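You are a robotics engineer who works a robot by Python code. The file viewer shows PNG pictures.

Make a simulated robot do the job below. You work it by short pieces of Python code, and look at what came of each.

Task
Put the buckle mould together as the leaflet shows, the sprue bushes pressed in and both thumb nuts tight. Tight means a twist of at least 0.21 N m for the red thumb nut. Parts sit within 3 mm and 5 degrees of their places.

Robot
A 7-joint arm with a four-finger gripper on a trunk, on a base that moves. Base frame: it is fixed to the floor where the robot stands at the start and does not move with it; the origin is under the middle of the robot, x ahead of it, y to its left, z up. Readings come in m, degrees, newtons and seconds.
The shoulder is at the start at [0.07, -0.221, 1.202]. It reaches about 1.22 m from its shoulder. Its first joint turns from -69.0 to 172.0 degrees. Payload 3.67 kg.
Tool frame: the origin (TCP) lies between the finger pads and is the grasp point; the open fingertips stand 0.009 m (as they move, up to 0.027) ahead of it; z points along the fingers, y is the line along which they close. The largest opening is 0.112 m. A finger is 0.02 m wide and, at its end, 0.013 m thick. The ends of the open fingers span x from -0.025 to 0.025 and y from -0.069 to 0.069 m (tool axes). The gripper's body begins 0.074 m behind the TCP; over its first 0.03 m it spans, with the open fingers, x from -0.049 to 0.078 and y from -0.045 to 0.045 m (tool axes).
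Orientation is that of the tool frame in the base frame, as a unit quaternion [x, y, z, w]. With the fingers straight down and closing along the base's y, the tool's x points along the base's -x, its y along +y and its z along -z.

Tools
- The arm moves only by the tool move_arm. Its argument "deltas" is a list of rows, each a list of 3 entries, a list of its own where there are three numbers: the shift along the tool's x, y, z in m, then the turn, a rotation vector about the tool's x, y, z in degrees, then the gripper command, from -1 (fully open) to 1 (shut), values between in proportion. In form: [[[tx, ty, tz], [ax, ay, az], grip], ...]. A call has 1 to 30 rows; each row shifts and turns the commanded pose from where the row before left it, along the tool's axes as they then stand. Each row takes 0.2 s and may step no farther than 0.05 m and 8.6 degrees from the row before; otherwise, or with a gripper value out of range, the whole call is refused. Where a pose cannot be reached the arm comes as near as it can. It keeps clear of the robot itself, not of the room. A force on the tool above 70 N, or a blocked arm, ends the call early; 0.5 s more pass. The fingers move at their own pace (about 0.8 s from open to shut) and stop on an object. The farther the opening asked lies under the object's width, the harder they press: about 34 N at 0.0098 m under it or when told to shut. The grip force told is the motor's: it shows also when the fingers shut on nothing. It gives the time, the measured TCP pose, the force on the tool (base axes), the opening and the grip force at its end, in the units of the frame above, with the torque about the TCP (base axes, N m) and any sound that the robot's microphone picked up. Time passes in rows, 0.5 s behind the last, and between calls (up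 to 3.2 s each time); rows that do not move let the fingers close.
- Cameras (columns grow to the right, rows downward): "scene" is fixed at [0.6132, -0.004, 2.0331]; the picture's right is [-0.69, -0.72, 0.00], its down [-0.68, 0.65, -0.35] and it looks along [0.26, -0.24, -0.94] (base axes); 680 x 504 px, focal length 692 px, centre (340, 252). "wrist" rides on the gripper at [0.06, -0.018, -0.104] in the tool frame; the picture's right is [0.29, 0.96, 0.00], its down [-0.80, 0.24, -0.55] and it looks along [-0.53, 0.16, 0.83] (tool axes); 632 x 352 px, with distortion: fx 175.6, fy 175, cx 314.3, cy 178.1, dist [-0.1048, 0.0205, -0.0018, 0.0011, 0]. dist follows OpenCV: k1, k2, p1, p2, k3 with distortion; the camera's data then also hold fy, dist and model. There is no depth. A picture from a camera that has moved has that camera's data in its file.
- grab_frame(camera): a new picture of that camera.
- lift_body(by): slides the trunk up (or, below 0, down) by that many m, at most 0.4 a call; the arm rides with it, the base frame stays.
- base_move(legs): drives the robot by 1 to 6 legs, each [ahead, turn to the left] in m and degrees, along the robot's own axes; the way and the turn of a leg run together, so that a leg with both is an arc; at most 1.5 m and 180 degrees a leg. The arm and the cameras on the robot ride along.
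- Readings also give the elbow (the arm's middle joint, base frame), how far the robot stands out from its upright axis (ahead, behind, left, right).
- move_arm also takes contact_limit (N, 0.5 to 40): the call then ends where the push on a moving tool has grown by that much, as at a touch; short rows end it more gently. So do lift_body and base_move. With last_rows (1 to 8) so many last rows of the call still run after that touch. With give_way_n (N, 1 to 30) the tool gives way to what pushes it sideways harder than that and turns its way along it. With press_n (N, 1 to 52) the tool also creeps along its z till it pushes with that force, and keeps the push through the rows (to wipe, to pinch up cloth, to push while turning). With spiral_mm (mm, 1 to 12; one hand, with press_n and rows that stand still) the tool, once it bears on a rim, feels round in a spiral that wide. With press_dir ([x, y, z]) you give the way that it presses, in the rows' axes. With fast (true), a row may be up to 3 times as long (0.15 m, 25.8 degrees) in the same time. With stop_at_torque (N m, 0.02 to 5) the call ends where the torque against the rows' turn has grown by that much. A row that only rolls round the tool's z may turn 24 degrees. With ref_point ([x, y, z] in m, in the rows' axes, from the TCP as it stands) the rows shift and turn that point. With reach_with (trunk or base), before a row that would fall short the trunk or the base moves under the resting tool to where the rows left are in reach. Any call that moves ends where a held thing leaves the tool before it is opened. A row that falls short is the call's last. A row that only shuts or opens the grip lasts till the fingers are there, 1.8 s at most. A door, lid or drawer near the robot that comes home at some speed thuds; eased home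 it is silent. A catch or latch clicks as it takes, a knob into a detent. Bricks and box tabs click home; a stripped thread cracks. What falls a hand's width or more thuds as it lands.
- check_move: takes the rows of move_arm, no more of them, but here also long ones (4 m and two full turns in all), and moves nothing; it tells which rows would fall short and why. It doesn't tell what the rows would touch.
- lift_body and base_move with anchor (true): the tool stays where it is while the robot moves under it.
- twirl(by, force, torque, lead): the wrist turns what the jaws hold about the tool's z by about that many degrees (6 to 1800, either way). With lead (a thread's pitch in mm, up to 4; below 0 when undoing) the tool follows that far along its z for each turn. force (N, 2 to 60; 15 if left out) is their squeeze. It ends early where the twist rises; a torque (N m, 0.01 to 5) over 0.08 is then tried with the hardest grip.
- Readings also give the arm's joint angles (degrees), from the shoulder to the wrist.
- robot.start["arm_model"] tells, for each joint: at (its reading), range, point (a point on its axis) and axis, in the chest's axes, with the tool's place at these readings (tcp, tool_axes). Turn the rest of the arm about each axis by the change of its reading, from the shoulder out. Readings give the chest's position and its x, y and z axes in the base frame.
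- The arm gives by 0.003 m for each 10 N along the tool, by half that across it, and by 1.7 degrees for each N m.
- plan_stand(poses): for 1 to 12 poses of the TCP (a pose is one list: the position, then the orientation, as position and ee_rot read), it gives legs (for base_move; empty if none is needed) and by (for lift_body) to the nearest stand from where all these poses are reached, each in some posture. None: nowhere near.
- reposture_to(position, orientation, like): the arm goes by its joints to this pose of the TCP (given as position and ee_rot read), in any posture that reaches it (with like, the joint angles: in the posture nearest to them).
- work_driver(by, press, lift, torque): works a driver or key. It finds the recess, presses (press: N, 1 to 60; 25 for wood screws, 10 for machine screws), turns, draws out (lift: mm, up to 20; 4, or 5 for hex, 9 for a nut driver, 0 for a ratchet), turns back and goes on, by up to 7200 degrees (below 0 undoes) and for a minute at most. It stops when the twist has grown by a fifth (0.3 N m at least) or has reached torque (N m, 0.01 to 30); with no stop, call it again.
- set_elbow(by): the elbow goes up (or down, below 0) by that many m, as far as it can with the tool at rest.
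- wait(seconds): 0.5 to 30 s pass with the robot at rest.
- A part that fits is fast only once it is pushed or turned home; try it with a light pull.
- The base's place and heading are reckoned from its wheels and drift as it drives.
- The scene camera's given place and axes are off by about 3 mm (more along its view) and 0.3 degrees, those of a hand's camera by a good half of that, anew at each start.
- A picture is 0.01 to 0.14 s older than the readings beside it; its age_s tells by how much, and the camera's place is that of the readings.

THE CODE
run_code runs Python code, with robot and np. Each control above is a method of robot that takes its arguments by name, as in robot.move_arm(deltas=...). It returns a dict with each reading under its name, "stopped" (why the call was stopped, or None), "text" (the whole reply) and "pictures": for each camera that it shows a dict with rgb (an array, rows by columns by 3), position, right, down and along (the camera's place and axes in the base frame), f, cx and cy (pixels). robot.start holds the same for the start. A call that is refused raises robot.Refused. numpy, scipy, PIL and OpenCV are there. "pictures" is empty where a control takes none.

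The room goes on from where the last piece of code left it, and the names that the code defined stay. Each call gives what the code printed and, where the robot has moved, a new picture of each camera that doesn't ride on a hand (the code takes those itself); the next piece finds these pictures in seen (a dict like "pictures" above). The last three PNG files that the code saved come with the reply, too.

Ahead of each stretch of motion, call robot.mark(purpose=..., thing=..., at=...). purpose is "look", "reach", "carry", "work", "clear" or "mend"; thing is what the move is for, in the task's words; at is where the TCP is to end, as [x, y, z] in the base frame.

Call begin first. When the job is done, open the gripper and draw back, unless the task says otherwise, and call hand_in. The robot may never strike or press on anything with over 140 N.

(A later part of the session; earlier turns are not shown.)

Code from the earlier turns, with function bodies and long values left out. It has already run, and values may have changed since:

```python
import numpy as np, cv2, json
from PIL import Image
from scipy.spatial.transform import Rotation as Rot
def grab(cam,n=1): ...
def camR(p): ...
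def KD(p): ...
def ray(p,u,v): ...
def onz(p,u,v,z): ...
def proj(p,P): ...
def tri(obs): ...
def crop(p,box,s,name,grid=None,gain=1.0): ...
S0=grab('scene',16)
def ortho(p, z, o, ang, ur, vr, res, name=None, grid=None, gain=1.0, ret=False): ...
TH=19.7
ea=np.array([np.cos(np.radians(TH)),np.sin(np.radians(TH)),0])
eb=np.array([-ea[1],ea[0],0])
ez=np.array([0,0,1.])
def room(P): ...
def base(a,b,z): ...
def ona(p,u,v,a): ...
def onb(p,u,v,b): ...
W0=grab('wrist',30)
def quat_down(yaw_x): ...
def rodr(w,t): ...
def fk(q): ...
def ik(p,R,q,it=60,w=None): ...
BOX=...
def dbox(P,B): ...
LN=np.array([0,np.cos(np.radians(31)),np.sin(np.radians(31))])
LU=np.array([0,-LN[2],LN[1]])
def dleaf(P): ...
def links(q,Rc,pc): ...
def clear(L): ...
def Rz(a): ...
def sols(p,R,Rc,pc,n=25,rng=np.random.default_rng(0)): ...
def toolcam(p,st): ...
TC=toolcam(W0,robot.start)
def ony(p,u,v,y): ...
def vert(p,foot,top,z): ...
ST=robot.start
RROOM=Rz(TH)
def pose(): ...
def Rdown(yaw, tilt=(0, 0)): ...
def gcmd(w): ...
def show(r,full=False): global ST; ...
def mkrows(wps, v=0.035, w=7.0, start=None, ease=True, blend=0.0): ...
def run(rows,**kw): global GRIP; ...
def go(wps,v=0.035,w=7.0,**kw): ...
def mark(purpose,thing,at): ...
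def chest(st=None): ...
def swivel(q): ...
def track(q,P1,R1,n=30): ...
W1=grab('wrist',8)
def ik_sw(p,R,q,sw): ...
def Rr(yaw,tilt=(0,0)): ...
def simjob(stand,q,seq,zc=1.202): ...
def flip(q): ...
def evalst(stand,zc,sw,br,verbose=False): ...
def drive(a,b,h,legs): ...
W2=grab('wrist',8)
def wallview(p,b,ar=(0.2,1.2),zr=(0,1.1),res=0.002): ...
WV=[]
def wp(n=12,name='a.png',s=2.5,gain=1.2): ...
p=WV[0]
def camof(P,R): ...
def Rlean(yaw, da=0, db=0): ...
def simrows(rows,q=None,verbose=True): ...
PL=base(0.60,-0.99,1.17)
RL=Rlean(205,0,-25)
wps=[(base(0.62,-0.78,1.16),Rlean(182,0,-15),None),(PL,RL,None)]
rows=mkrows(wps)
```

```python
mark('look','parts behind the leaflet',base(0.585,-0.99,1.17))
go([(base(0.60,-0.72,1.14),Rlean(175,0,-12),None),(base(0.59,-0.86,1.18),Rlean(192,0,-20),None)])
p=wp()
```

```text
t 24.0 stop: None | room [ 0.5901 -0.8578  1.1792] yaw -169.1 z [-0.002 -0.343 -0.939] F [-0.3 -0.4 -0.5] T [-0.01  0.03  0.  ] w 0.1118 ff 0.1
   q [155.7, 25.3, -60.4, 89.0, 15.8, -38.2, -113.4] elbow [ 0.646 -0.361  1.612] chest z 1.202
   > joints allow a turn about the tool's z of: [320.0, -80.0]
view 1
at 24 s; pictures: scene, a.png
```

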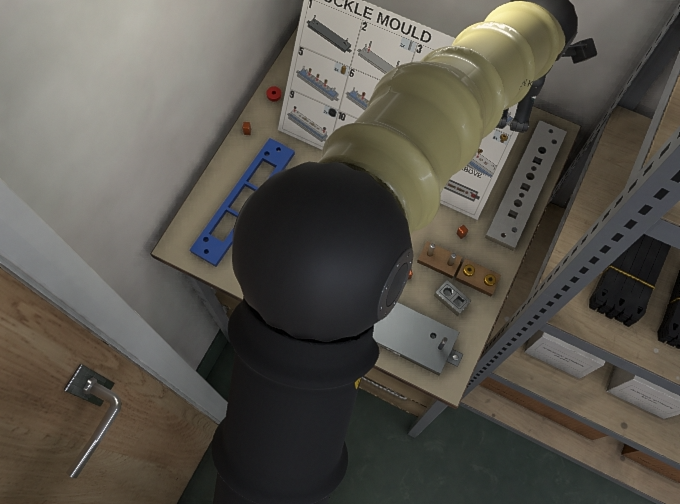

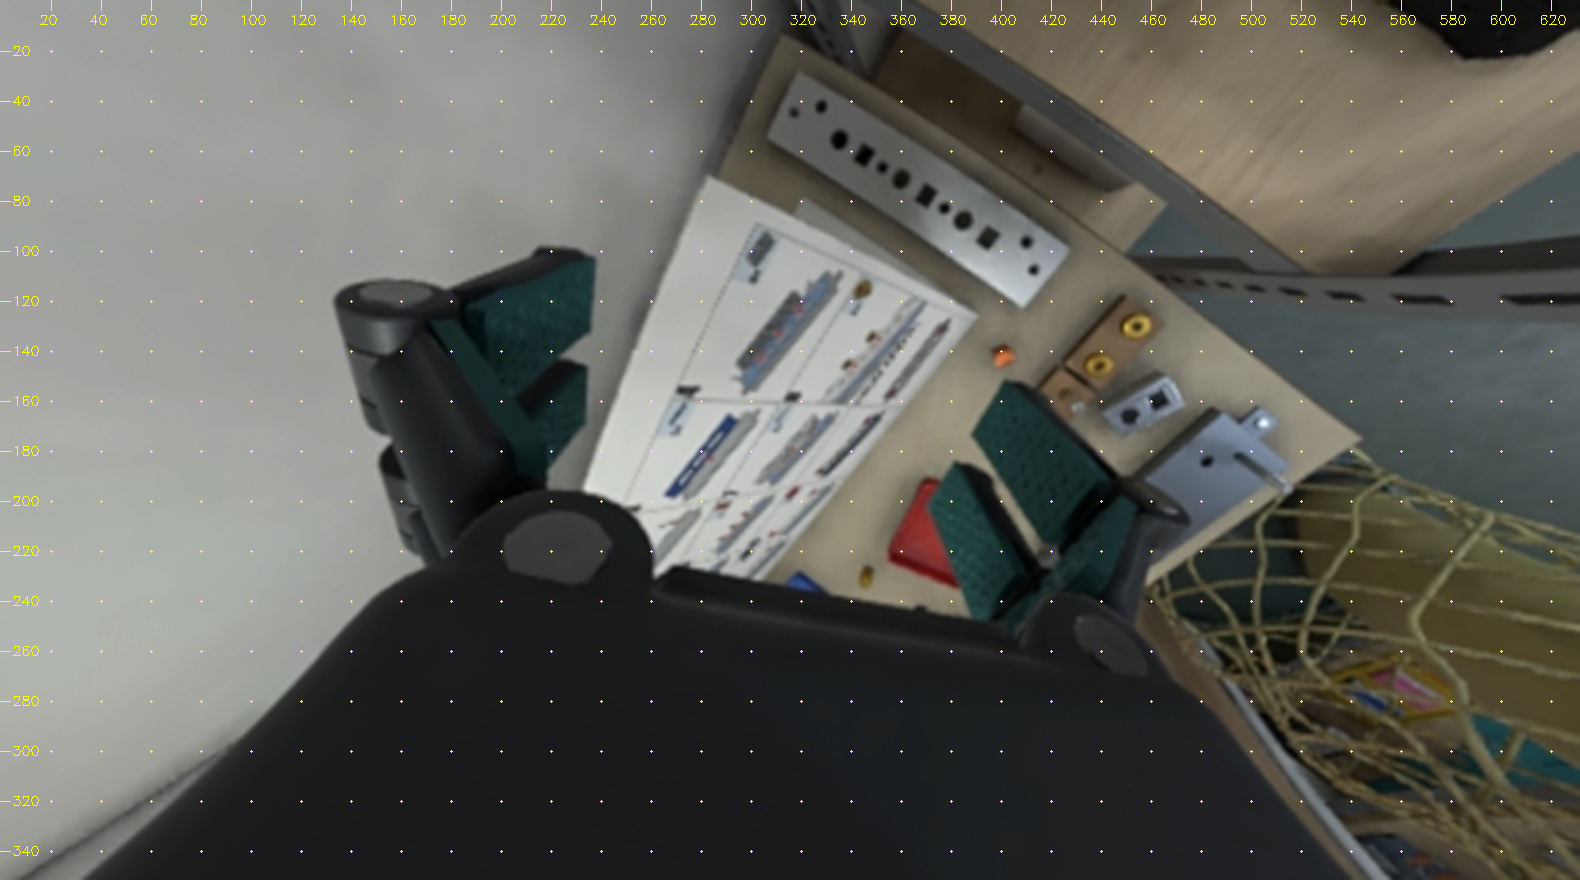

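```python
p=WV[1]
print(room(p['position']))
for n,o in dict(holeR=[(WV[0],271.3,80.7),(p,481.8,183.8)],bushR=[(WV[0],166.5,71.5),(p,454,129.7)],bushL=[(WV[0],181.5,101),(p,439,145.3)],tp1=[(WV[0],127,96.5),(p,412.7,107)],tp2=[(WV[0],110.7,90.5),(p,409.7,96)]).items():
    X,e=tri(o); print(n,room(X),e)
print('back corner',room(onz(p,312,13,.845)),'leaf BR',room(onz(p,390,125.5,.845)),'foot',room(onz(p,319,81,.847)))
S1=dict(S0); S1['position']=S0['position']+base(-0.021,-0.007,0.004)
X,e=tri([(S1,545.5,74),(p,283,69.8)]); print('leaf top',room(X),e)
```

```text
[ 0.5348 -0.849   1.2872]
holeR [ 0.5409 -0.5464  0.8662] [array([0. , 0.1]), array([ 0.1, -0. ])]
bushR [ 0.4899 -0.6829  0.873 ] [array([-0.1, -0.2]), array([-0.1,  0.1])]
bushL [ 0.5302 -0.684   0.8733] [array([-0.1, -0.2]), array([-0.1,  0.1])]
tp1 [ 0.4989 -0.777   0.8633] [array([-0.2, -0.3]), array([-0.1,  0.2])]
tp2 [ 0.4851 -0.7959  0.8638] [array([-0.2, -0.2]), array([-0.1,  0.1])]
back corner [ 0.4442 -1.0701  0.845 ] leaf BR [ 0.5546 -0.789   0.845 ] foot [ 0.557  -0.9845  0.847 ]
leaf top [ 0.5534 -0.937   1.1212] [array([1.1, 1.3]), array([-2.1,  1.9])]
at 24 s; pictures: none, as the robot has not moved
```

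```python
PL=base(0.58,-0.975,1.20); RL=Rlean(208,0,-22); print(camof(PL,RL))
go([(PL,RL,None)],v=0.03)
p=wp(20)
crop(p,(220,40,400,250),6,'b.png',10,1.6)
```

```text
(array([ 0.5354, -0.9751,  1.3132]), array([ 0.394 ,  0.05  , -0.9178]))
t 25.5 stop: None | room [ 0.5782 -0.984   1.1945] yaw -153.6 z [ 0.006 -0.372 -0.928] F [-0.1  0.4 -0.5] T [-0.05 -0.02  0.02] w 0.1118 ff 0.2
   q [151.0, 35.0, -56.4, 67.4, 10.4, -46.9, -124.7] elbow [ 0.618 -0.427  1.55 ] chest z 1.2027
   > joints allow a turn about the tool's z of: [320.0, -70.0]
view 2
at 25 s; pictures: scene, a.png, b.png
```

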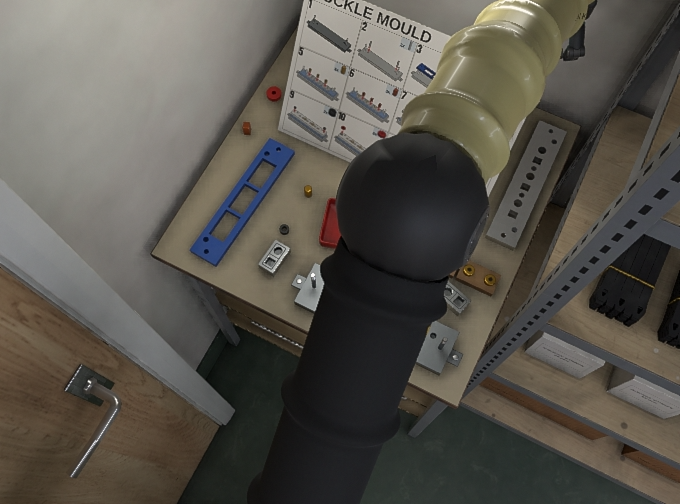

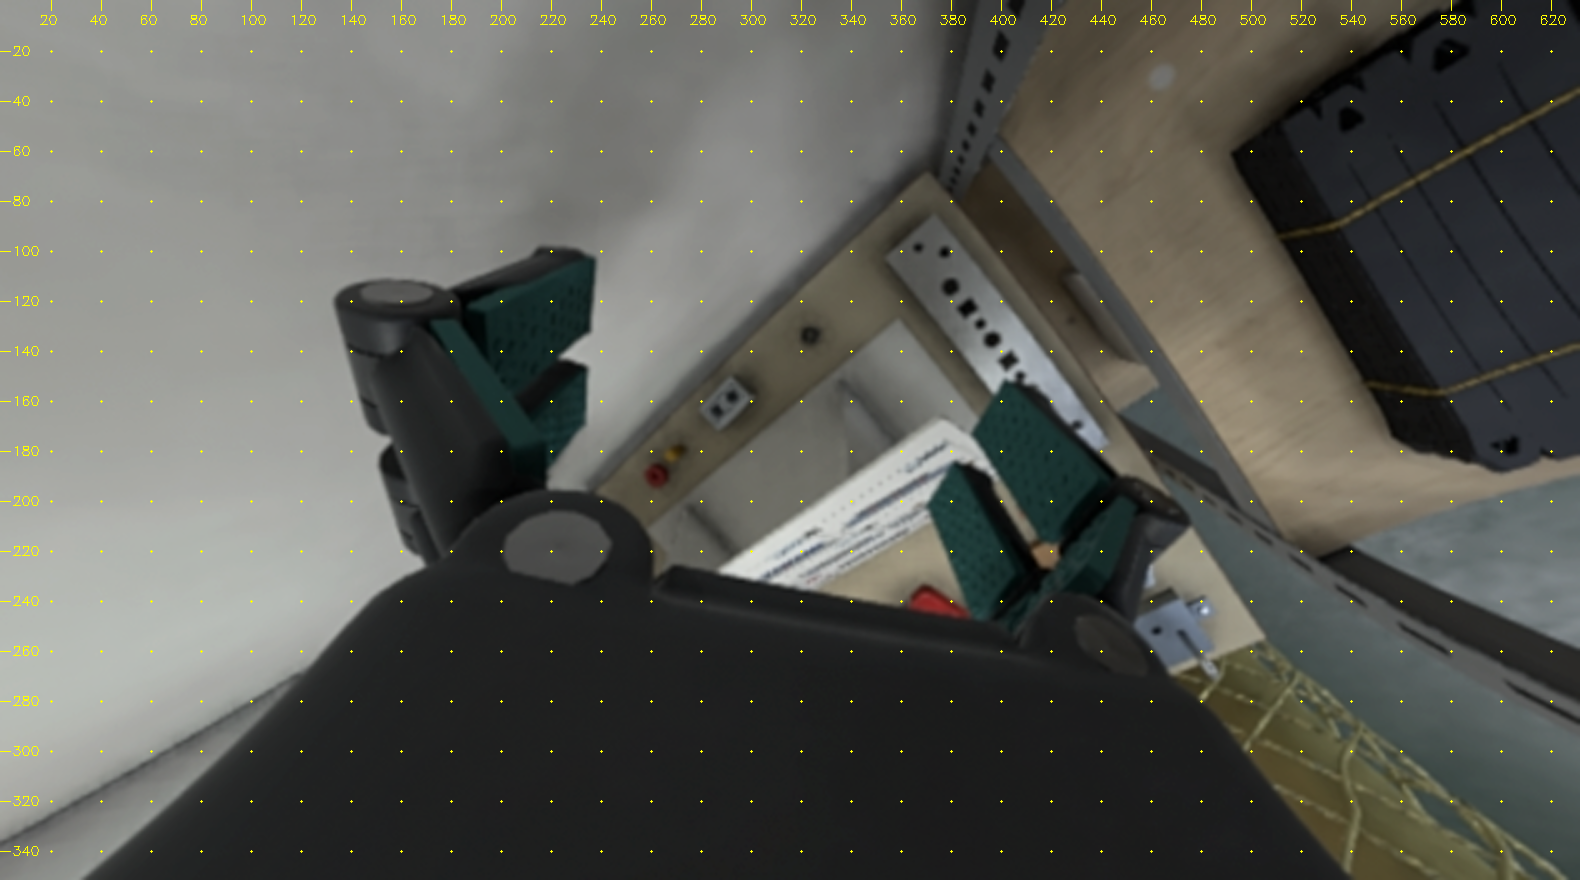

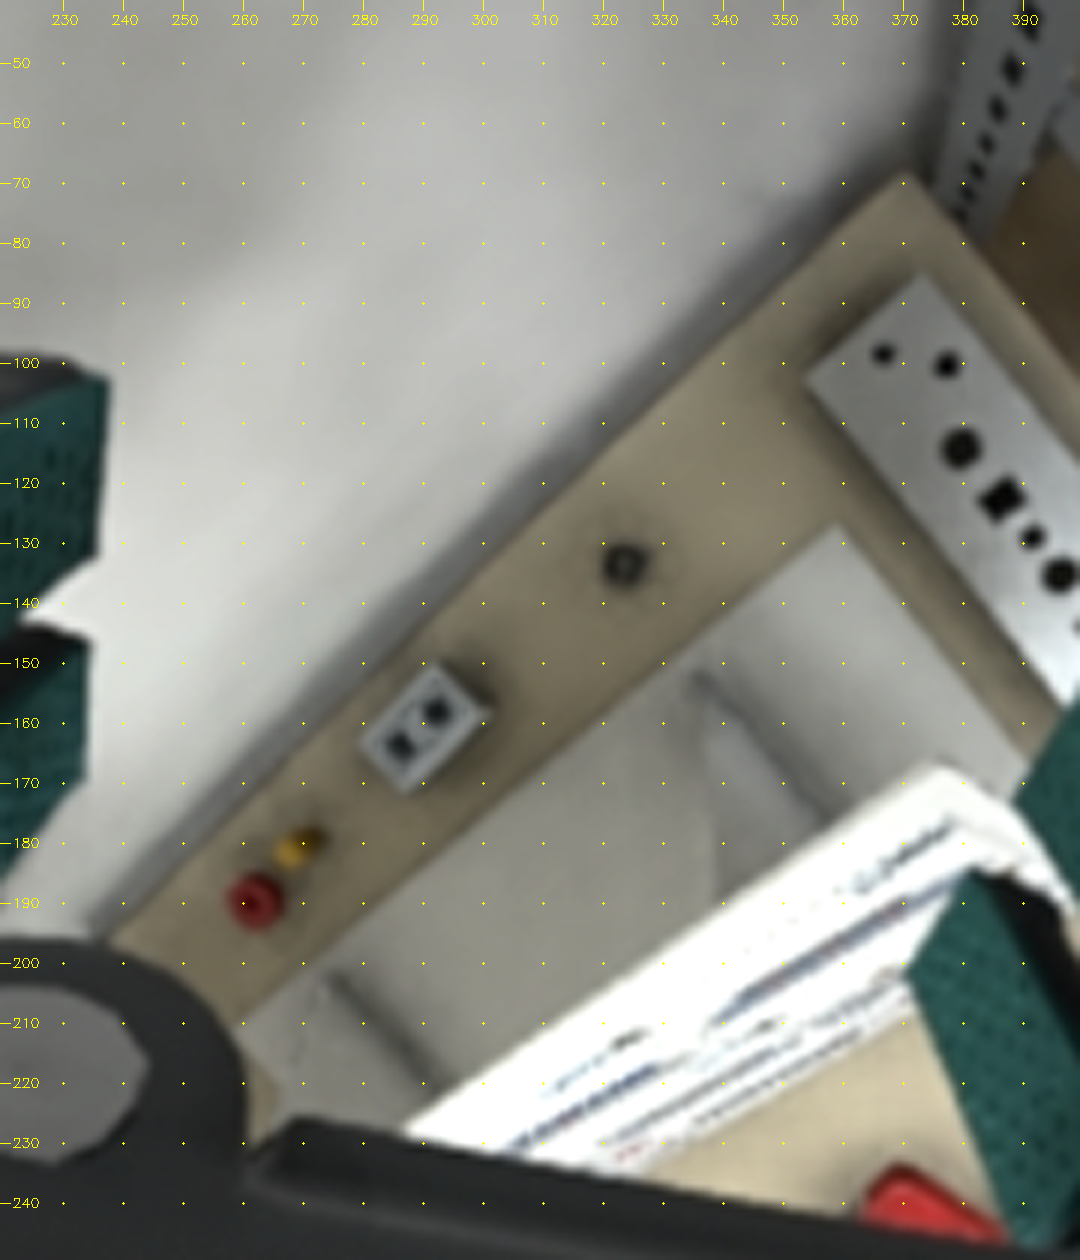

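```python
p=WV[2]; print(room(p['position']),camof(*pose()))
p2=grab('wrist',20); print(room(p2['position']))
def posefromcam(p):
    R=Rot.from_matrix(camR(p)@camR(TC).T); return np.array(p['position'])-R.apply(TC['position']),R
print(room(posefromcam(p2)[0]))
p2['st']=ST; WV[2]=p2; p=p2
ZT=0.848
for n,uv,z in [('spacer',(323.5,133.5),ZT+.008),('insert',(289.5,160.7),ZT+.02),('brass',(268,181.5),ZT+.024),('nut',(261.5,190),ZT+.01),('footL',(258,210),ZT),('footR',(359,126.5),ZT),('corner',(370.5,68),ZT),('ribR',(335,152),ZT),('ribL',(274,202),ZT)]: print(n,room(onz(p,*uv,z)))
X,e=tri([(WV[1],283,69.8),(p,375,166)]); print('leaf top',room(X),e)
ortho(p,ZT,(0,0),TH+180,(-1.15,-0.40),(0.75,1.2),0.0006,'a.png',0.05,1.5)
crop(p,(200,150,300,250),10,'b.png',10,2.0)
```

```text
[ 0.5335 -0.9852  1.308 ] (array([ 0.5331, -0.9846,  1.3075]), array([ 0.3984,  0.0541, -0.9156]))
[ 0.5335 -0.9852  1.308 ]
[ 0.5786 -0.9844  1.195 ]
spacer [ 0.6276 -1.0307  0.856 ]
insert [ 0.7459 -1.0394  0.868 ]
brass [ 0.8432 -1.0393  0.872 ]
nut [ 0.8938 -1.0363  0.858 ]
footL [ 0.9712 -0.9968  0.848 ]
footR [ 0.5506 -0.9843  0.848 ]
corner [ 0.4467 -1.0683  0.848 ]
ribR [ 0.6384 -0.975   0.848 ]
ribL [ 0.8966 -0.9812  0.848 ]
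leaf top [ 0.5532 -0.9406  1.1121] [array([-0.6,  1.3]), array([ 1. , -0.7])]
at 25 s; pictures: a.png, b.png
```

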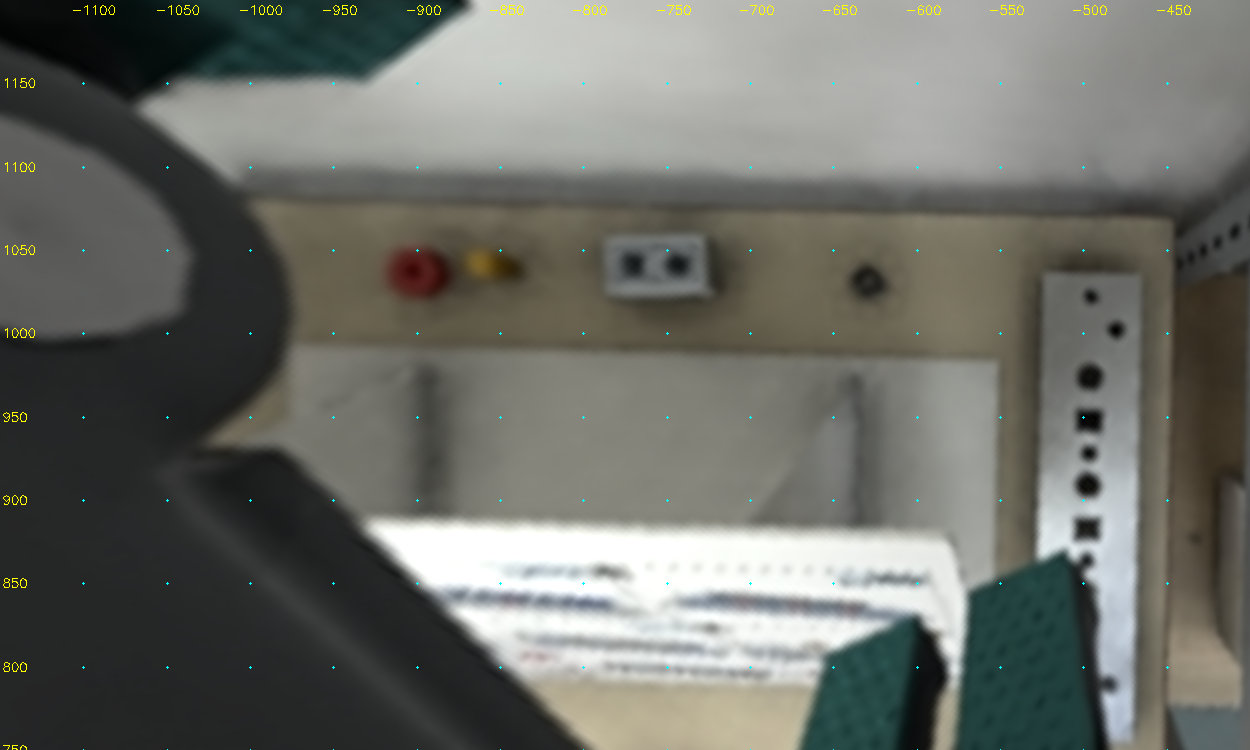

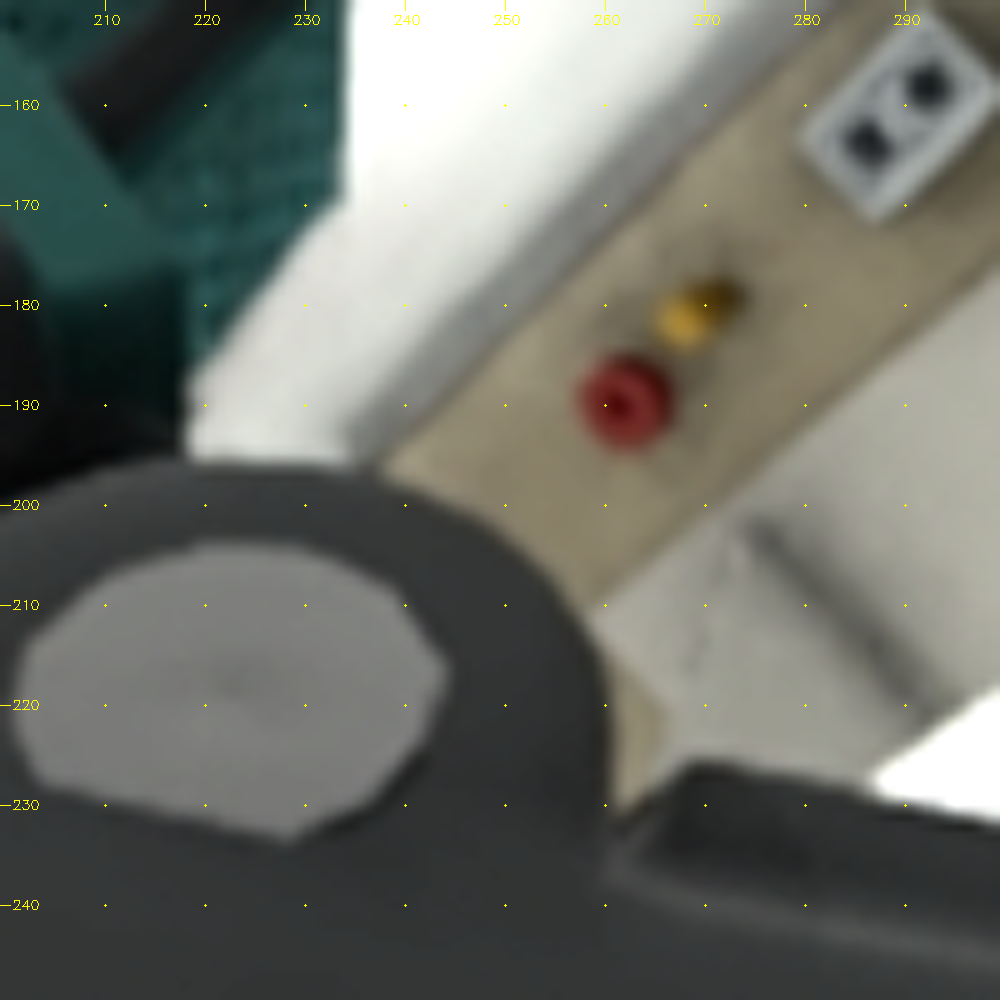

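```python
for v in WV: 
    s=v['st']; Rc,pc=chest(s); print(s['robot x, y, heading'],s['chest position'],s['chest axes'],room(Rc@fk(np.array(s['joint angles']))[0]+pc),room(s['position']),room(posefromcam(v)[0]))
print(ST['text'])
```

```text
[0.5418, 0.3937, -9.8] [0.5395, 0.392, 1.2019] [[0.9855, -0.1695, -0.0001], [0.1695, 0.9855, 0.0005], [0.0, -0.0005, 1.0]] [ 0.5977 -0.5001  1.0314] [ 0.5975 -0.5005  1.031 ] [ 0.5971 -0.4996  1.0299]
[0.5417, 0.3937, -9.8] [0.5396, 0.3916, 1.202] [[0.9855, -0.1696, -0.0002], [0.1696, 0.9855, 0.0009], [0.0001, -0.0009, 1.0]] [ 0.59   -0.8589  1.1794] [ 0.5901 -0.8578  1.1792] [ 0.5895 -0.8587  1.1789]
[0.5417, 0.3936, -9.8] [0.538, 0.3791, 1.2027] [[0.9855, -0.1697, -0.0002], [0.1697, 0.9854, 0.0121], [-0.0018, -0.012, 0.9999]] [ 0.5794 -0.9825  1.1947] [ 0.5782 -0.984   1.1945] [ 0.5786 -0.9844  1.195 ]
time_s: 25.5
position: [0.8761, -0.7315, 1.1945]
ee_rot: [-0.398, 0.898, -0.189, -0.011]
force: [-0.2, 0.4, -0.5]
ft_torque: [-0.04, -0.04, 0.02]
gripper_width: 0.1118
finger_force: 0.2
joint angles: [151.0, 35.0, -56.4, 67.4, 10.4, -46.9, -124.7]
elbow: [0.7263, -0.194, 1.55]
joints allow a turn about the tool's z of: [320.0, -70.0]
trunk travel left (down, up): [-0.65, 0.19]
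robot x, y, heading: [0.5417, 0.3936, -9.8]
stands out: [0.593, 0.28, 0.3, 1.107]
chest position: [0.538, 0.3791, 1.2027]
chest axes: [[0.9855, -0.1697, -0.0002], [0.1697, 0.9854, 0.0121], [-0.0018, -0.012, 0.9999]]
at 25 s; pictures: none, as the robot has not moved
```

```python
crop(WV[2],(0,250,160,352),8,'a.png',10,1.3)
crop(WV[1],(0,250,160,352),8,'b.png',10,1.3)
def darkline(p,us,v0f):
    out=[]
    g=cv2.GaussianBlur(p['flt'].mean(2),(0,0),0.7)
    for u in us:
        v0=int(v0f(u)); seg=g[v0-6:min(v0+7,352),u]; v=v0-6+np.argmin(seg); d=room(ray(p,u,v)); o=room(p['position'])
        out.append((u,v,round(np.degrees(np.arctan2(d[1],d[0])),2),round(o[1]+(1.114-o[0])*d[1]/d[0],4)))
    return out
print(darkline(WV[2],range(10,115,15),lambda u:338-u*0.57))
print(darkline(WV[1],range(20,95,15),lambda u:355-u*0.62))
print(room(WV[2]['position']),room(WV[1]['position']))
print('skirting',room(onz(S0,205,371,0.0)),room(onz(S0,228,338,0.0)),room(onz(S0,196.5,369.5,0.1)),room(onz(S0,219,329,0.1)))
# robot outline seen from W2 (base at the origin then)
def sideview(p,c,res=0.002):
    o=np.array(p['position']); n=np.array([c[0]-o[0],c[1]-o[1],0]); n/=np.linalg.norm(n); t=np.array([n[1],-n[0],0])
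    A,Z=np.meshgrid(np.arange(-0.45,0.45,res),np.arange(1.4,-0.3,-res)); P=(np.array([c[0],c[1],0])+A[...,None]*t+Z[...,None]*ez).reshape(-1,3)
    X=(P-o)@camR(p); uv=proj(p,P); uv[(X[:,2]<0.01)|(np.hypot(X[:,0],X[:,1])>2.7*X[:,2])]=-10; uv=uv.reshape(A.shape+(2,)).astype(np.float32)
    a=cv2.remap(p['rgb'],uv[...,0],uv[...,1],cv2.INTER_CUBIC)
    for z in np.arange(0,1.4,0.1):
        cv2.putText(a,'%.1f'%z,(2,int((1.4-z)/res)+4),0,.45,(255,255,0),1)
        for x in np.arange(-.3,.31,.1): cv2.circle(a,(int((x+.45)/res),int((1.4-z)/res)),1,(0,255,255),-1)
    return a
Image.fromarray(np.hstack([sideview(W2,(0,0))]+[sideview(p,(0.5417,0.3937)) for p in WV[:2]])).save('c.png')
```

```text
[(10, np.int64(332), np.float64(-11.43), np.float64(-1.1026)), (25, np.int64(324), np.float64(-11.39), np.float64(-1.1021)), (40, np.int64(316), np.float64(-11.33), np.float64(-1.1015)), (55, np.int64(307), np.float64(-11.41), np.float64(-1.1024)), (70, np.int64(298), np.float64(-11.49), np.float64(-1.1032)), (85, np.int64(290), np.float64(-11.38), np.float64(-1.1021)), (100, np.int64(282), np.float64(-11.24), np.float64(-1.1006))]
[(20, np.int64(344), np.float64(-24.43), np.float64(-1.1121)), (35, np.int64(335), np.float64(-24.37), np.float64(-1.1114)), (50, np.int64(325), np.float64(-24.44), np.float64(-1.1121)), (65, np.int64(316), np.float64(-24.35), np.float64(-1.111)), (80, np.int64(311), np.float64(-23.62), np.float64(-1.1022))]
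[ 0.5335 -0.9852  1.308 ] [ 0.5348 -0.849   1.2872]
skirting [ 1.1085 -0.3853  0.    ] [ 1.0975 -0.5019  0.    ] [ 1.1058 -0.3696  0.1   ] [ 1.108  -0.4989  0.1   ]
at 25 s; pictures: a.png, b.png, c.png
```

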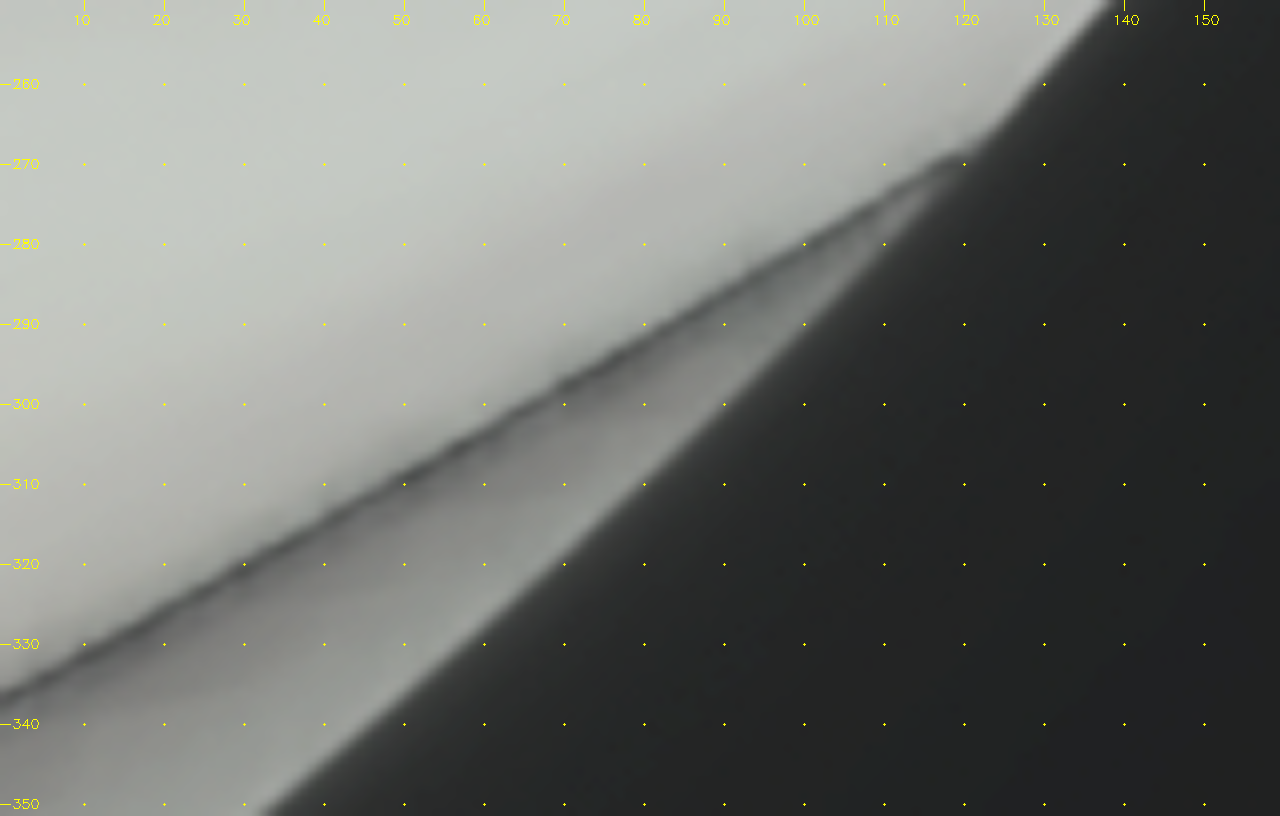

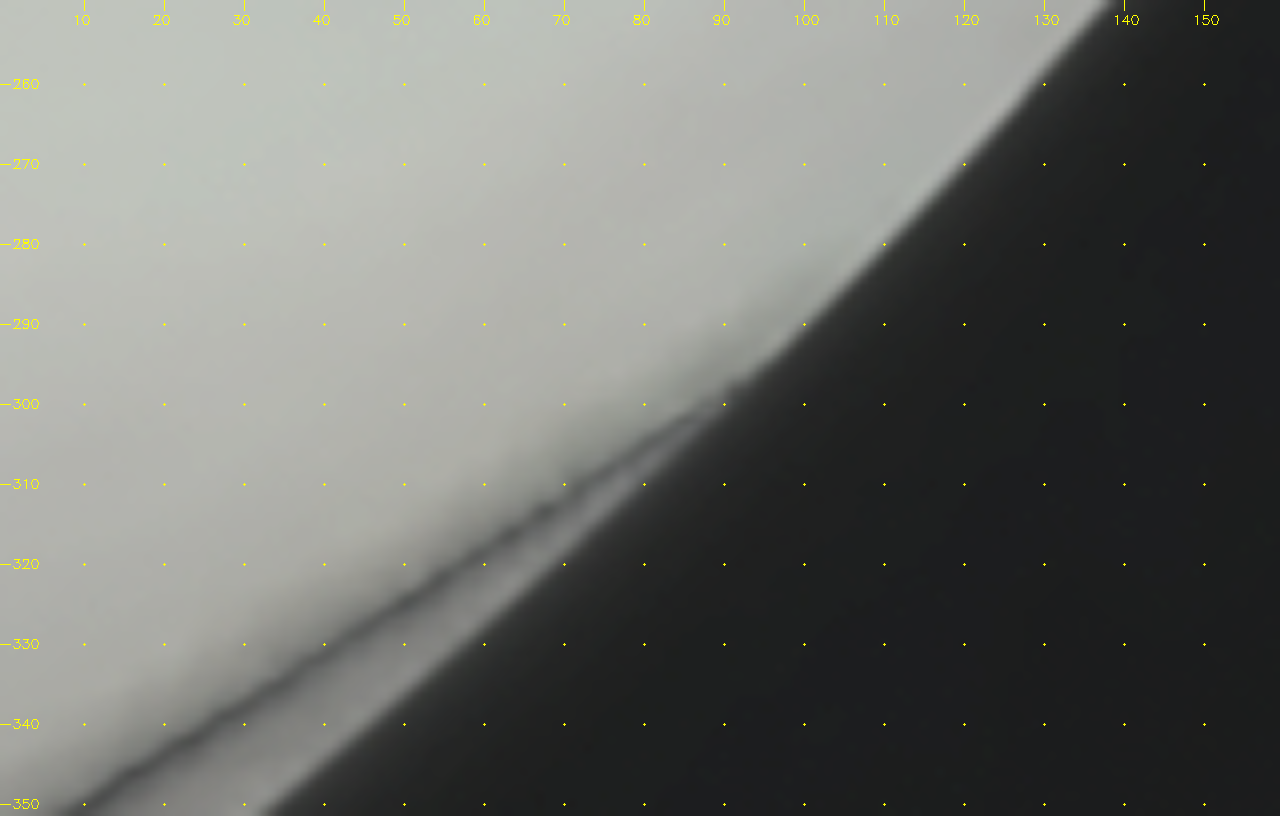

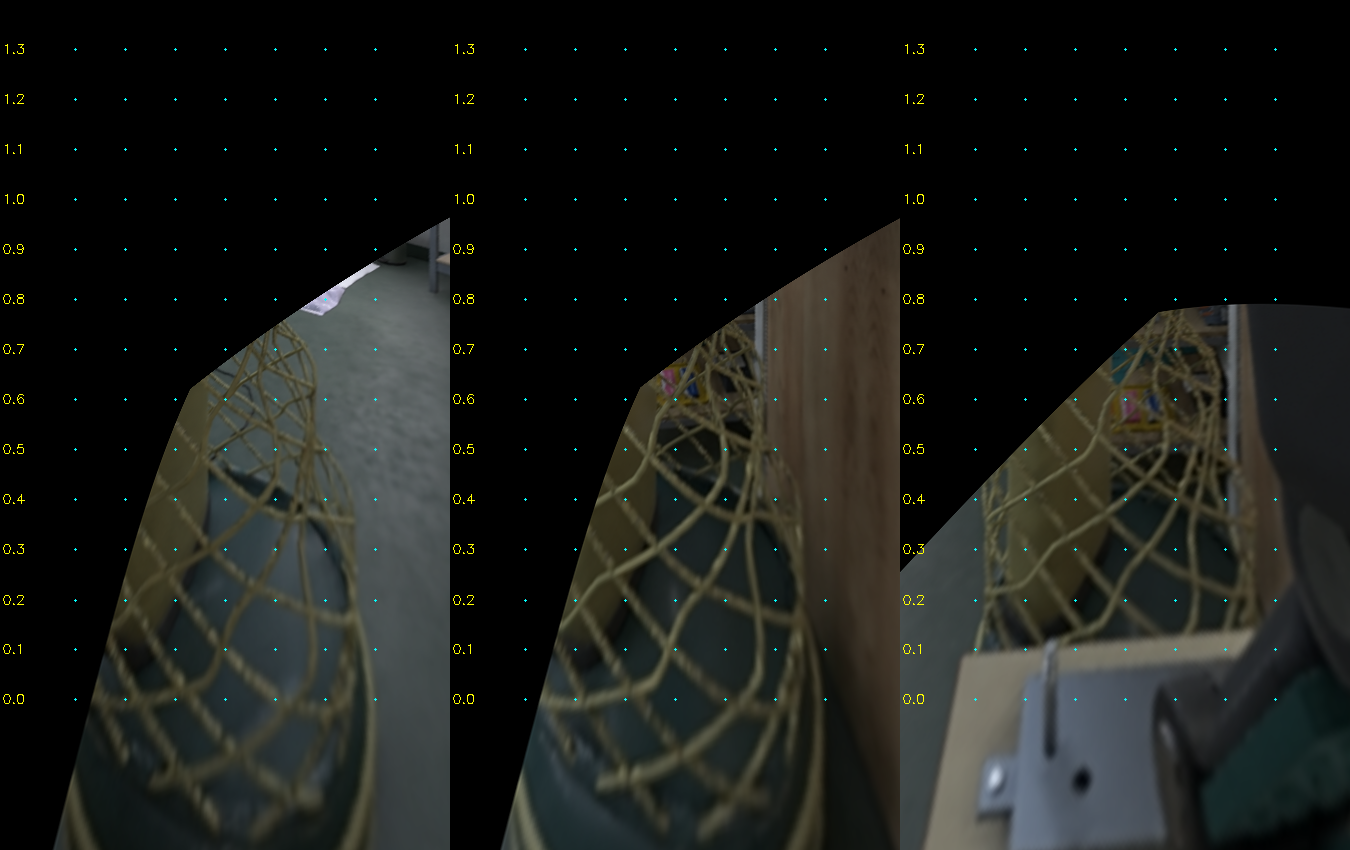

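```python
for v in [dict(W0,st=robot.start),W1,W2]+WV:
    t=toolcam(v,v['st']); print(t['position'],t['right'],t['along'])
BOX.update({'rack':(-1,0.42,-1.2,-0.595,0,2.2),'wallL':(1.077,2,-2,2,0,3),'door':(0.952,2,-0.335,0.6,0,2.2),'handle':(0.885,1.0,-0.23,-0.08,1.02,1.09),'wallB':(-2,2,-2,-1.09,0,3),'table':(0.453,1.065,-1.07,-0.46,0,0.848)})
def dleaf(P):
    Q=P-np.array([0,-0.792,0.848]); X=np.stack([Q[...,0],Q@LU,Q@LN],-1); return dbox(X,(0.553,0.985,0,0.308,-0.004,0))
LN=np.array([0,np.cos(np.radians(29.5)),np.sin(np.radians(29.5))]); LU=np.array([0,-LN[2],LN[1]])
def tcp_for(pt,R,off): return np.array(pt)-R.apply(off)
R=Rdown(150)
P=tcp_for(base(0.607,-0.684,0.955),R,[0.015,0,0])
wps=[(base(0.60,-0.82,1.16),Rlean(182,0,-12),gcmd(0.032)),(base(0.615,-0.71,1.03),Rdown(157),None),(P,R,None)]
simrows(mkrows(wps))
mark('reach','guide pin',P-0.042*ez)
go(wps)
p=wp(20); print(ST['chest position'])
crop(p,(220,60,420,260),6,'b.png',10,1.4)
```

```text
[ 0.0593 -0.0166 -0.1049] [ 0.285   0.9586 -0.0019] [-0.531   0.1595  0.8322]
[ 0.0601 -0.0189 -0.1035] [ 0.2877  0.9577 -0.0014] [-0.529   0.1602  0.8334]
[ 0.059  -0.0193 -0.1045] [ 0.2875  0.9578 -0.0014] [-0.5298  0.1602  0.8328]
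[ 0.0602 -0.0163 -0.1038] [ 0.2905  0.9569 -0.0005] [-0.5309  0.1616  0.8318]
[ 0.0602 -0.017  -0.1043] [0.2883 0.9575 0.0022] [-0.532   0.1582  0.8319]
[ 0.0593 -0.0175 -0.1052] [ 0.2872  0.9578 -0.0029] [-0.5312  0.1618  0.8317]
sim 13 rows q [142.  24. -56. 109.  34. -35. -85.] sw -19 err 0.000 dq 6 clear 0.161 rack rack 0.161 [ 0.73 -0.41  1.55]
t 28.6 stop: None | room [ 0.6207 -0.6821  0.9617] yaw 150.3 z [-0.005  0.003 -1.   ] F [ 0.1  0.5 -0.8] T [ 0.06 -0.02  0.03] w 0.032 ff 0.0
   q [142.4, 24.3, -55.8, 108.6, 32.9, -35.8, -84.7] elbow [ 0.73  -0.396  1.555] chest z 1.2013
   > joints allow a turn about the tool's z of: [280.0, -140.0]
view 3
[0.5376, 0.3923, 1.2013]
at 29 s; pictures: scene, a.png, b.png
```

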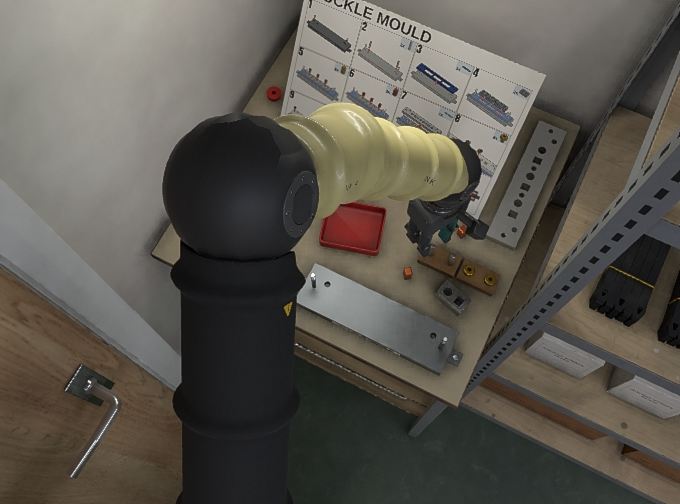

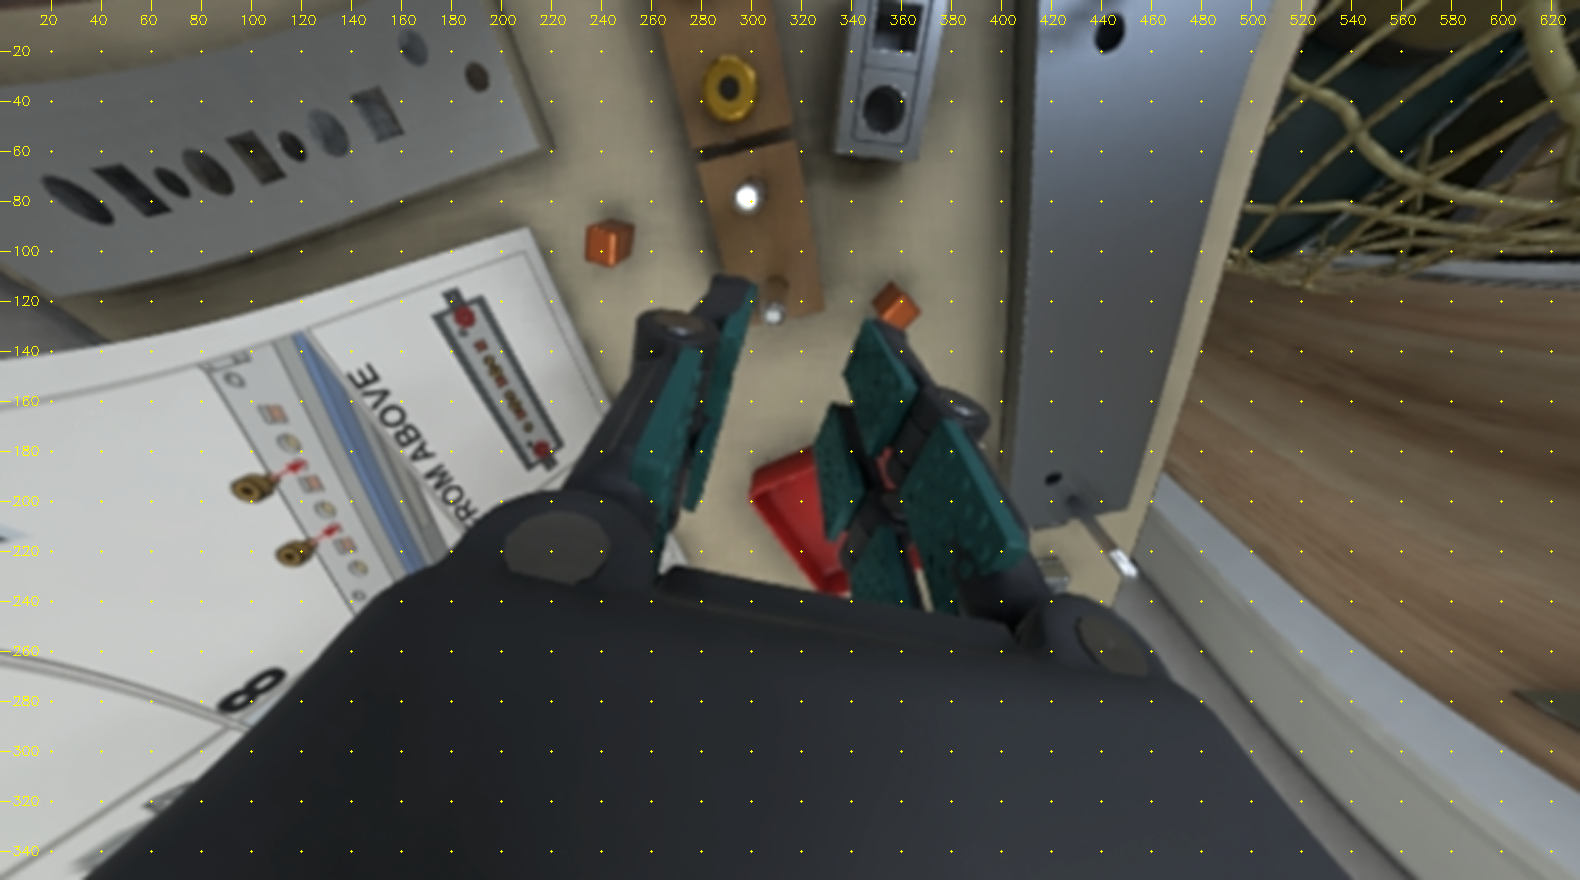

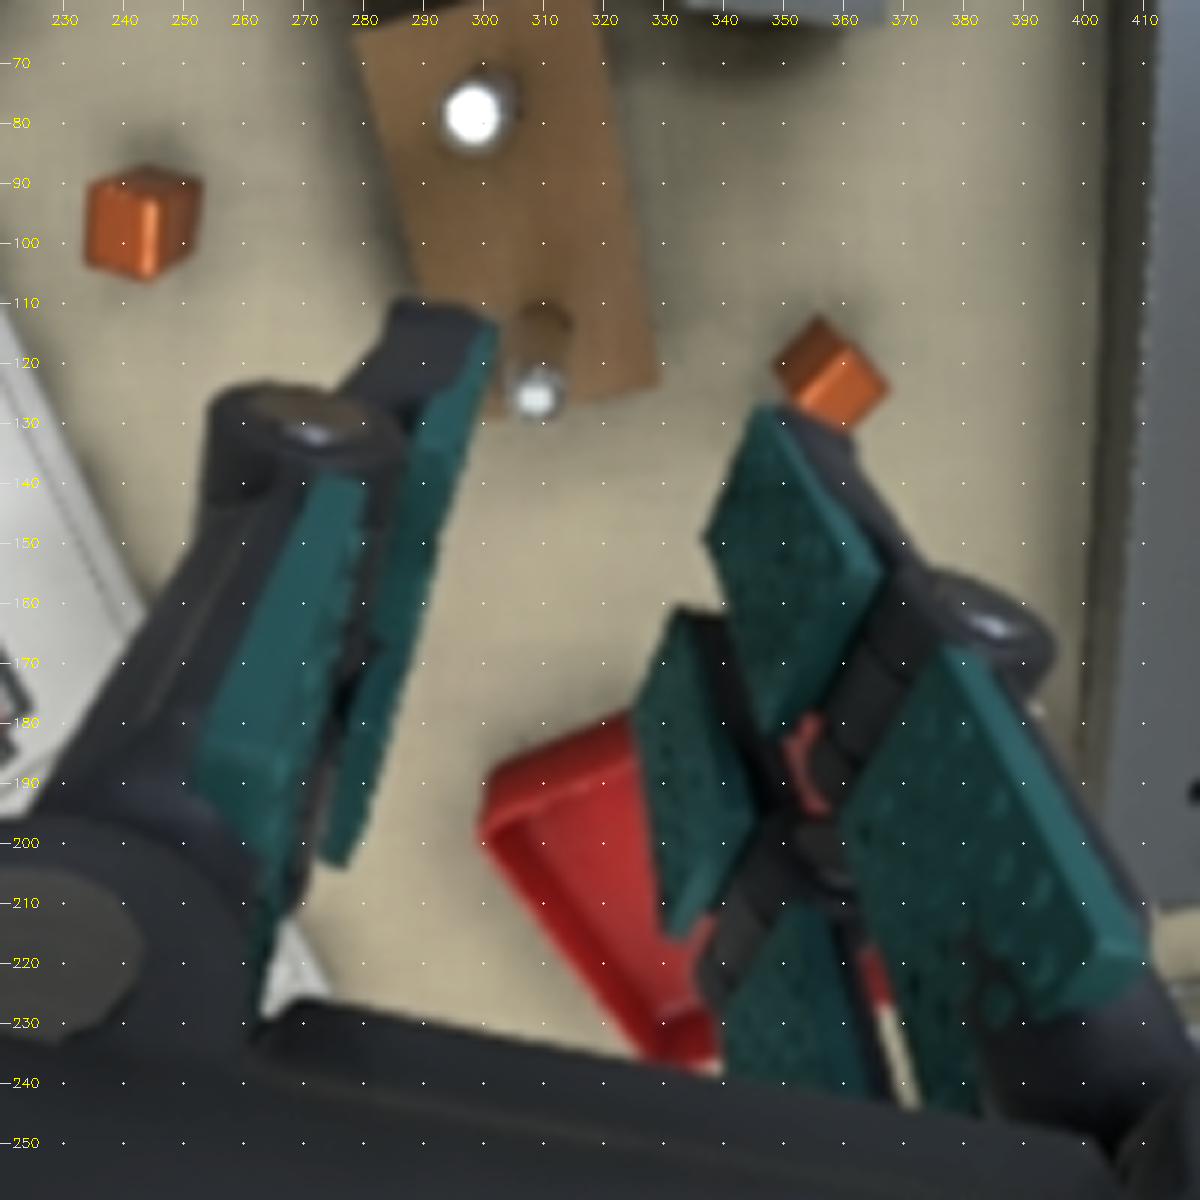

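```python
ts=[toolcam(v,v['st']) for v in [dict(W0,st=robot.start),W1,W2]+WV]
TC=dict(ts[0]); TC['position']=np.array([0.06,-0.018,-0.104])
for k in('right','down','along'): TC[k]=np.mean([t[k] for t in ts],0)
print(np.mean([t['position'] for t in ts],0),camR(TC).T)
for n,uv in dict(t1=(346,127),t2=(336.5,149),t3=(332,162),t4=(324.5,179.5)).items(): print(n,ony(TC,*uv,0.016))
for n,uv in dict(t1=(238,103),t2=(236.5,132),t3=(234.5,146),t4=(233.5,170)).items(): print(n,ony(TC,*uv,-0.056))
for n,uv in dict(t1=(402,151),t2=(388,173),t3=(382,185),t4=(370,202)).items(): print(n,ony(TC,*uv,0.056))
p=WV[3]
crop(p,(270,100,380,210),11,'a.png',5,1.8)
crop(p,(260,0,460,100),7,'b.png',10,1.3)
crop(WV[1],(380,85,520,205),9,'c.png',10,1.3)
```

```text
[ 0.0597 -0.0176 -0.1043] [[ 0.2878  0.9577 -0.0008]
 [-0.7971  0.2391 -0.5545]
 [-0.5309  0.1602  0.8322]]
t1 [0.0287 0.016  0.024 ]
t2 [0.0092 0.016  0.026 ]
t3 [-0.002   0.016   0.0238]
t4 [-0.0213  0.016   0.0252]
t1 [ 0.0294 -0.056   0.0041]
t2 [ 0.0103 -0.056   0.0054]
t3 [ 0.0009 -0.056   0.0034]
t4 [-0.019  -0.056   0.0039]
t1 [0.029  0.056  0.0069]
t2 [0.0094 0.056  0.0076]
t3 [-0.0012  0.056   0.006 ]
t4 [-0.0211  0.056   0.0076]
at 29 s; pictures: a.png, b.png, c.png
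```

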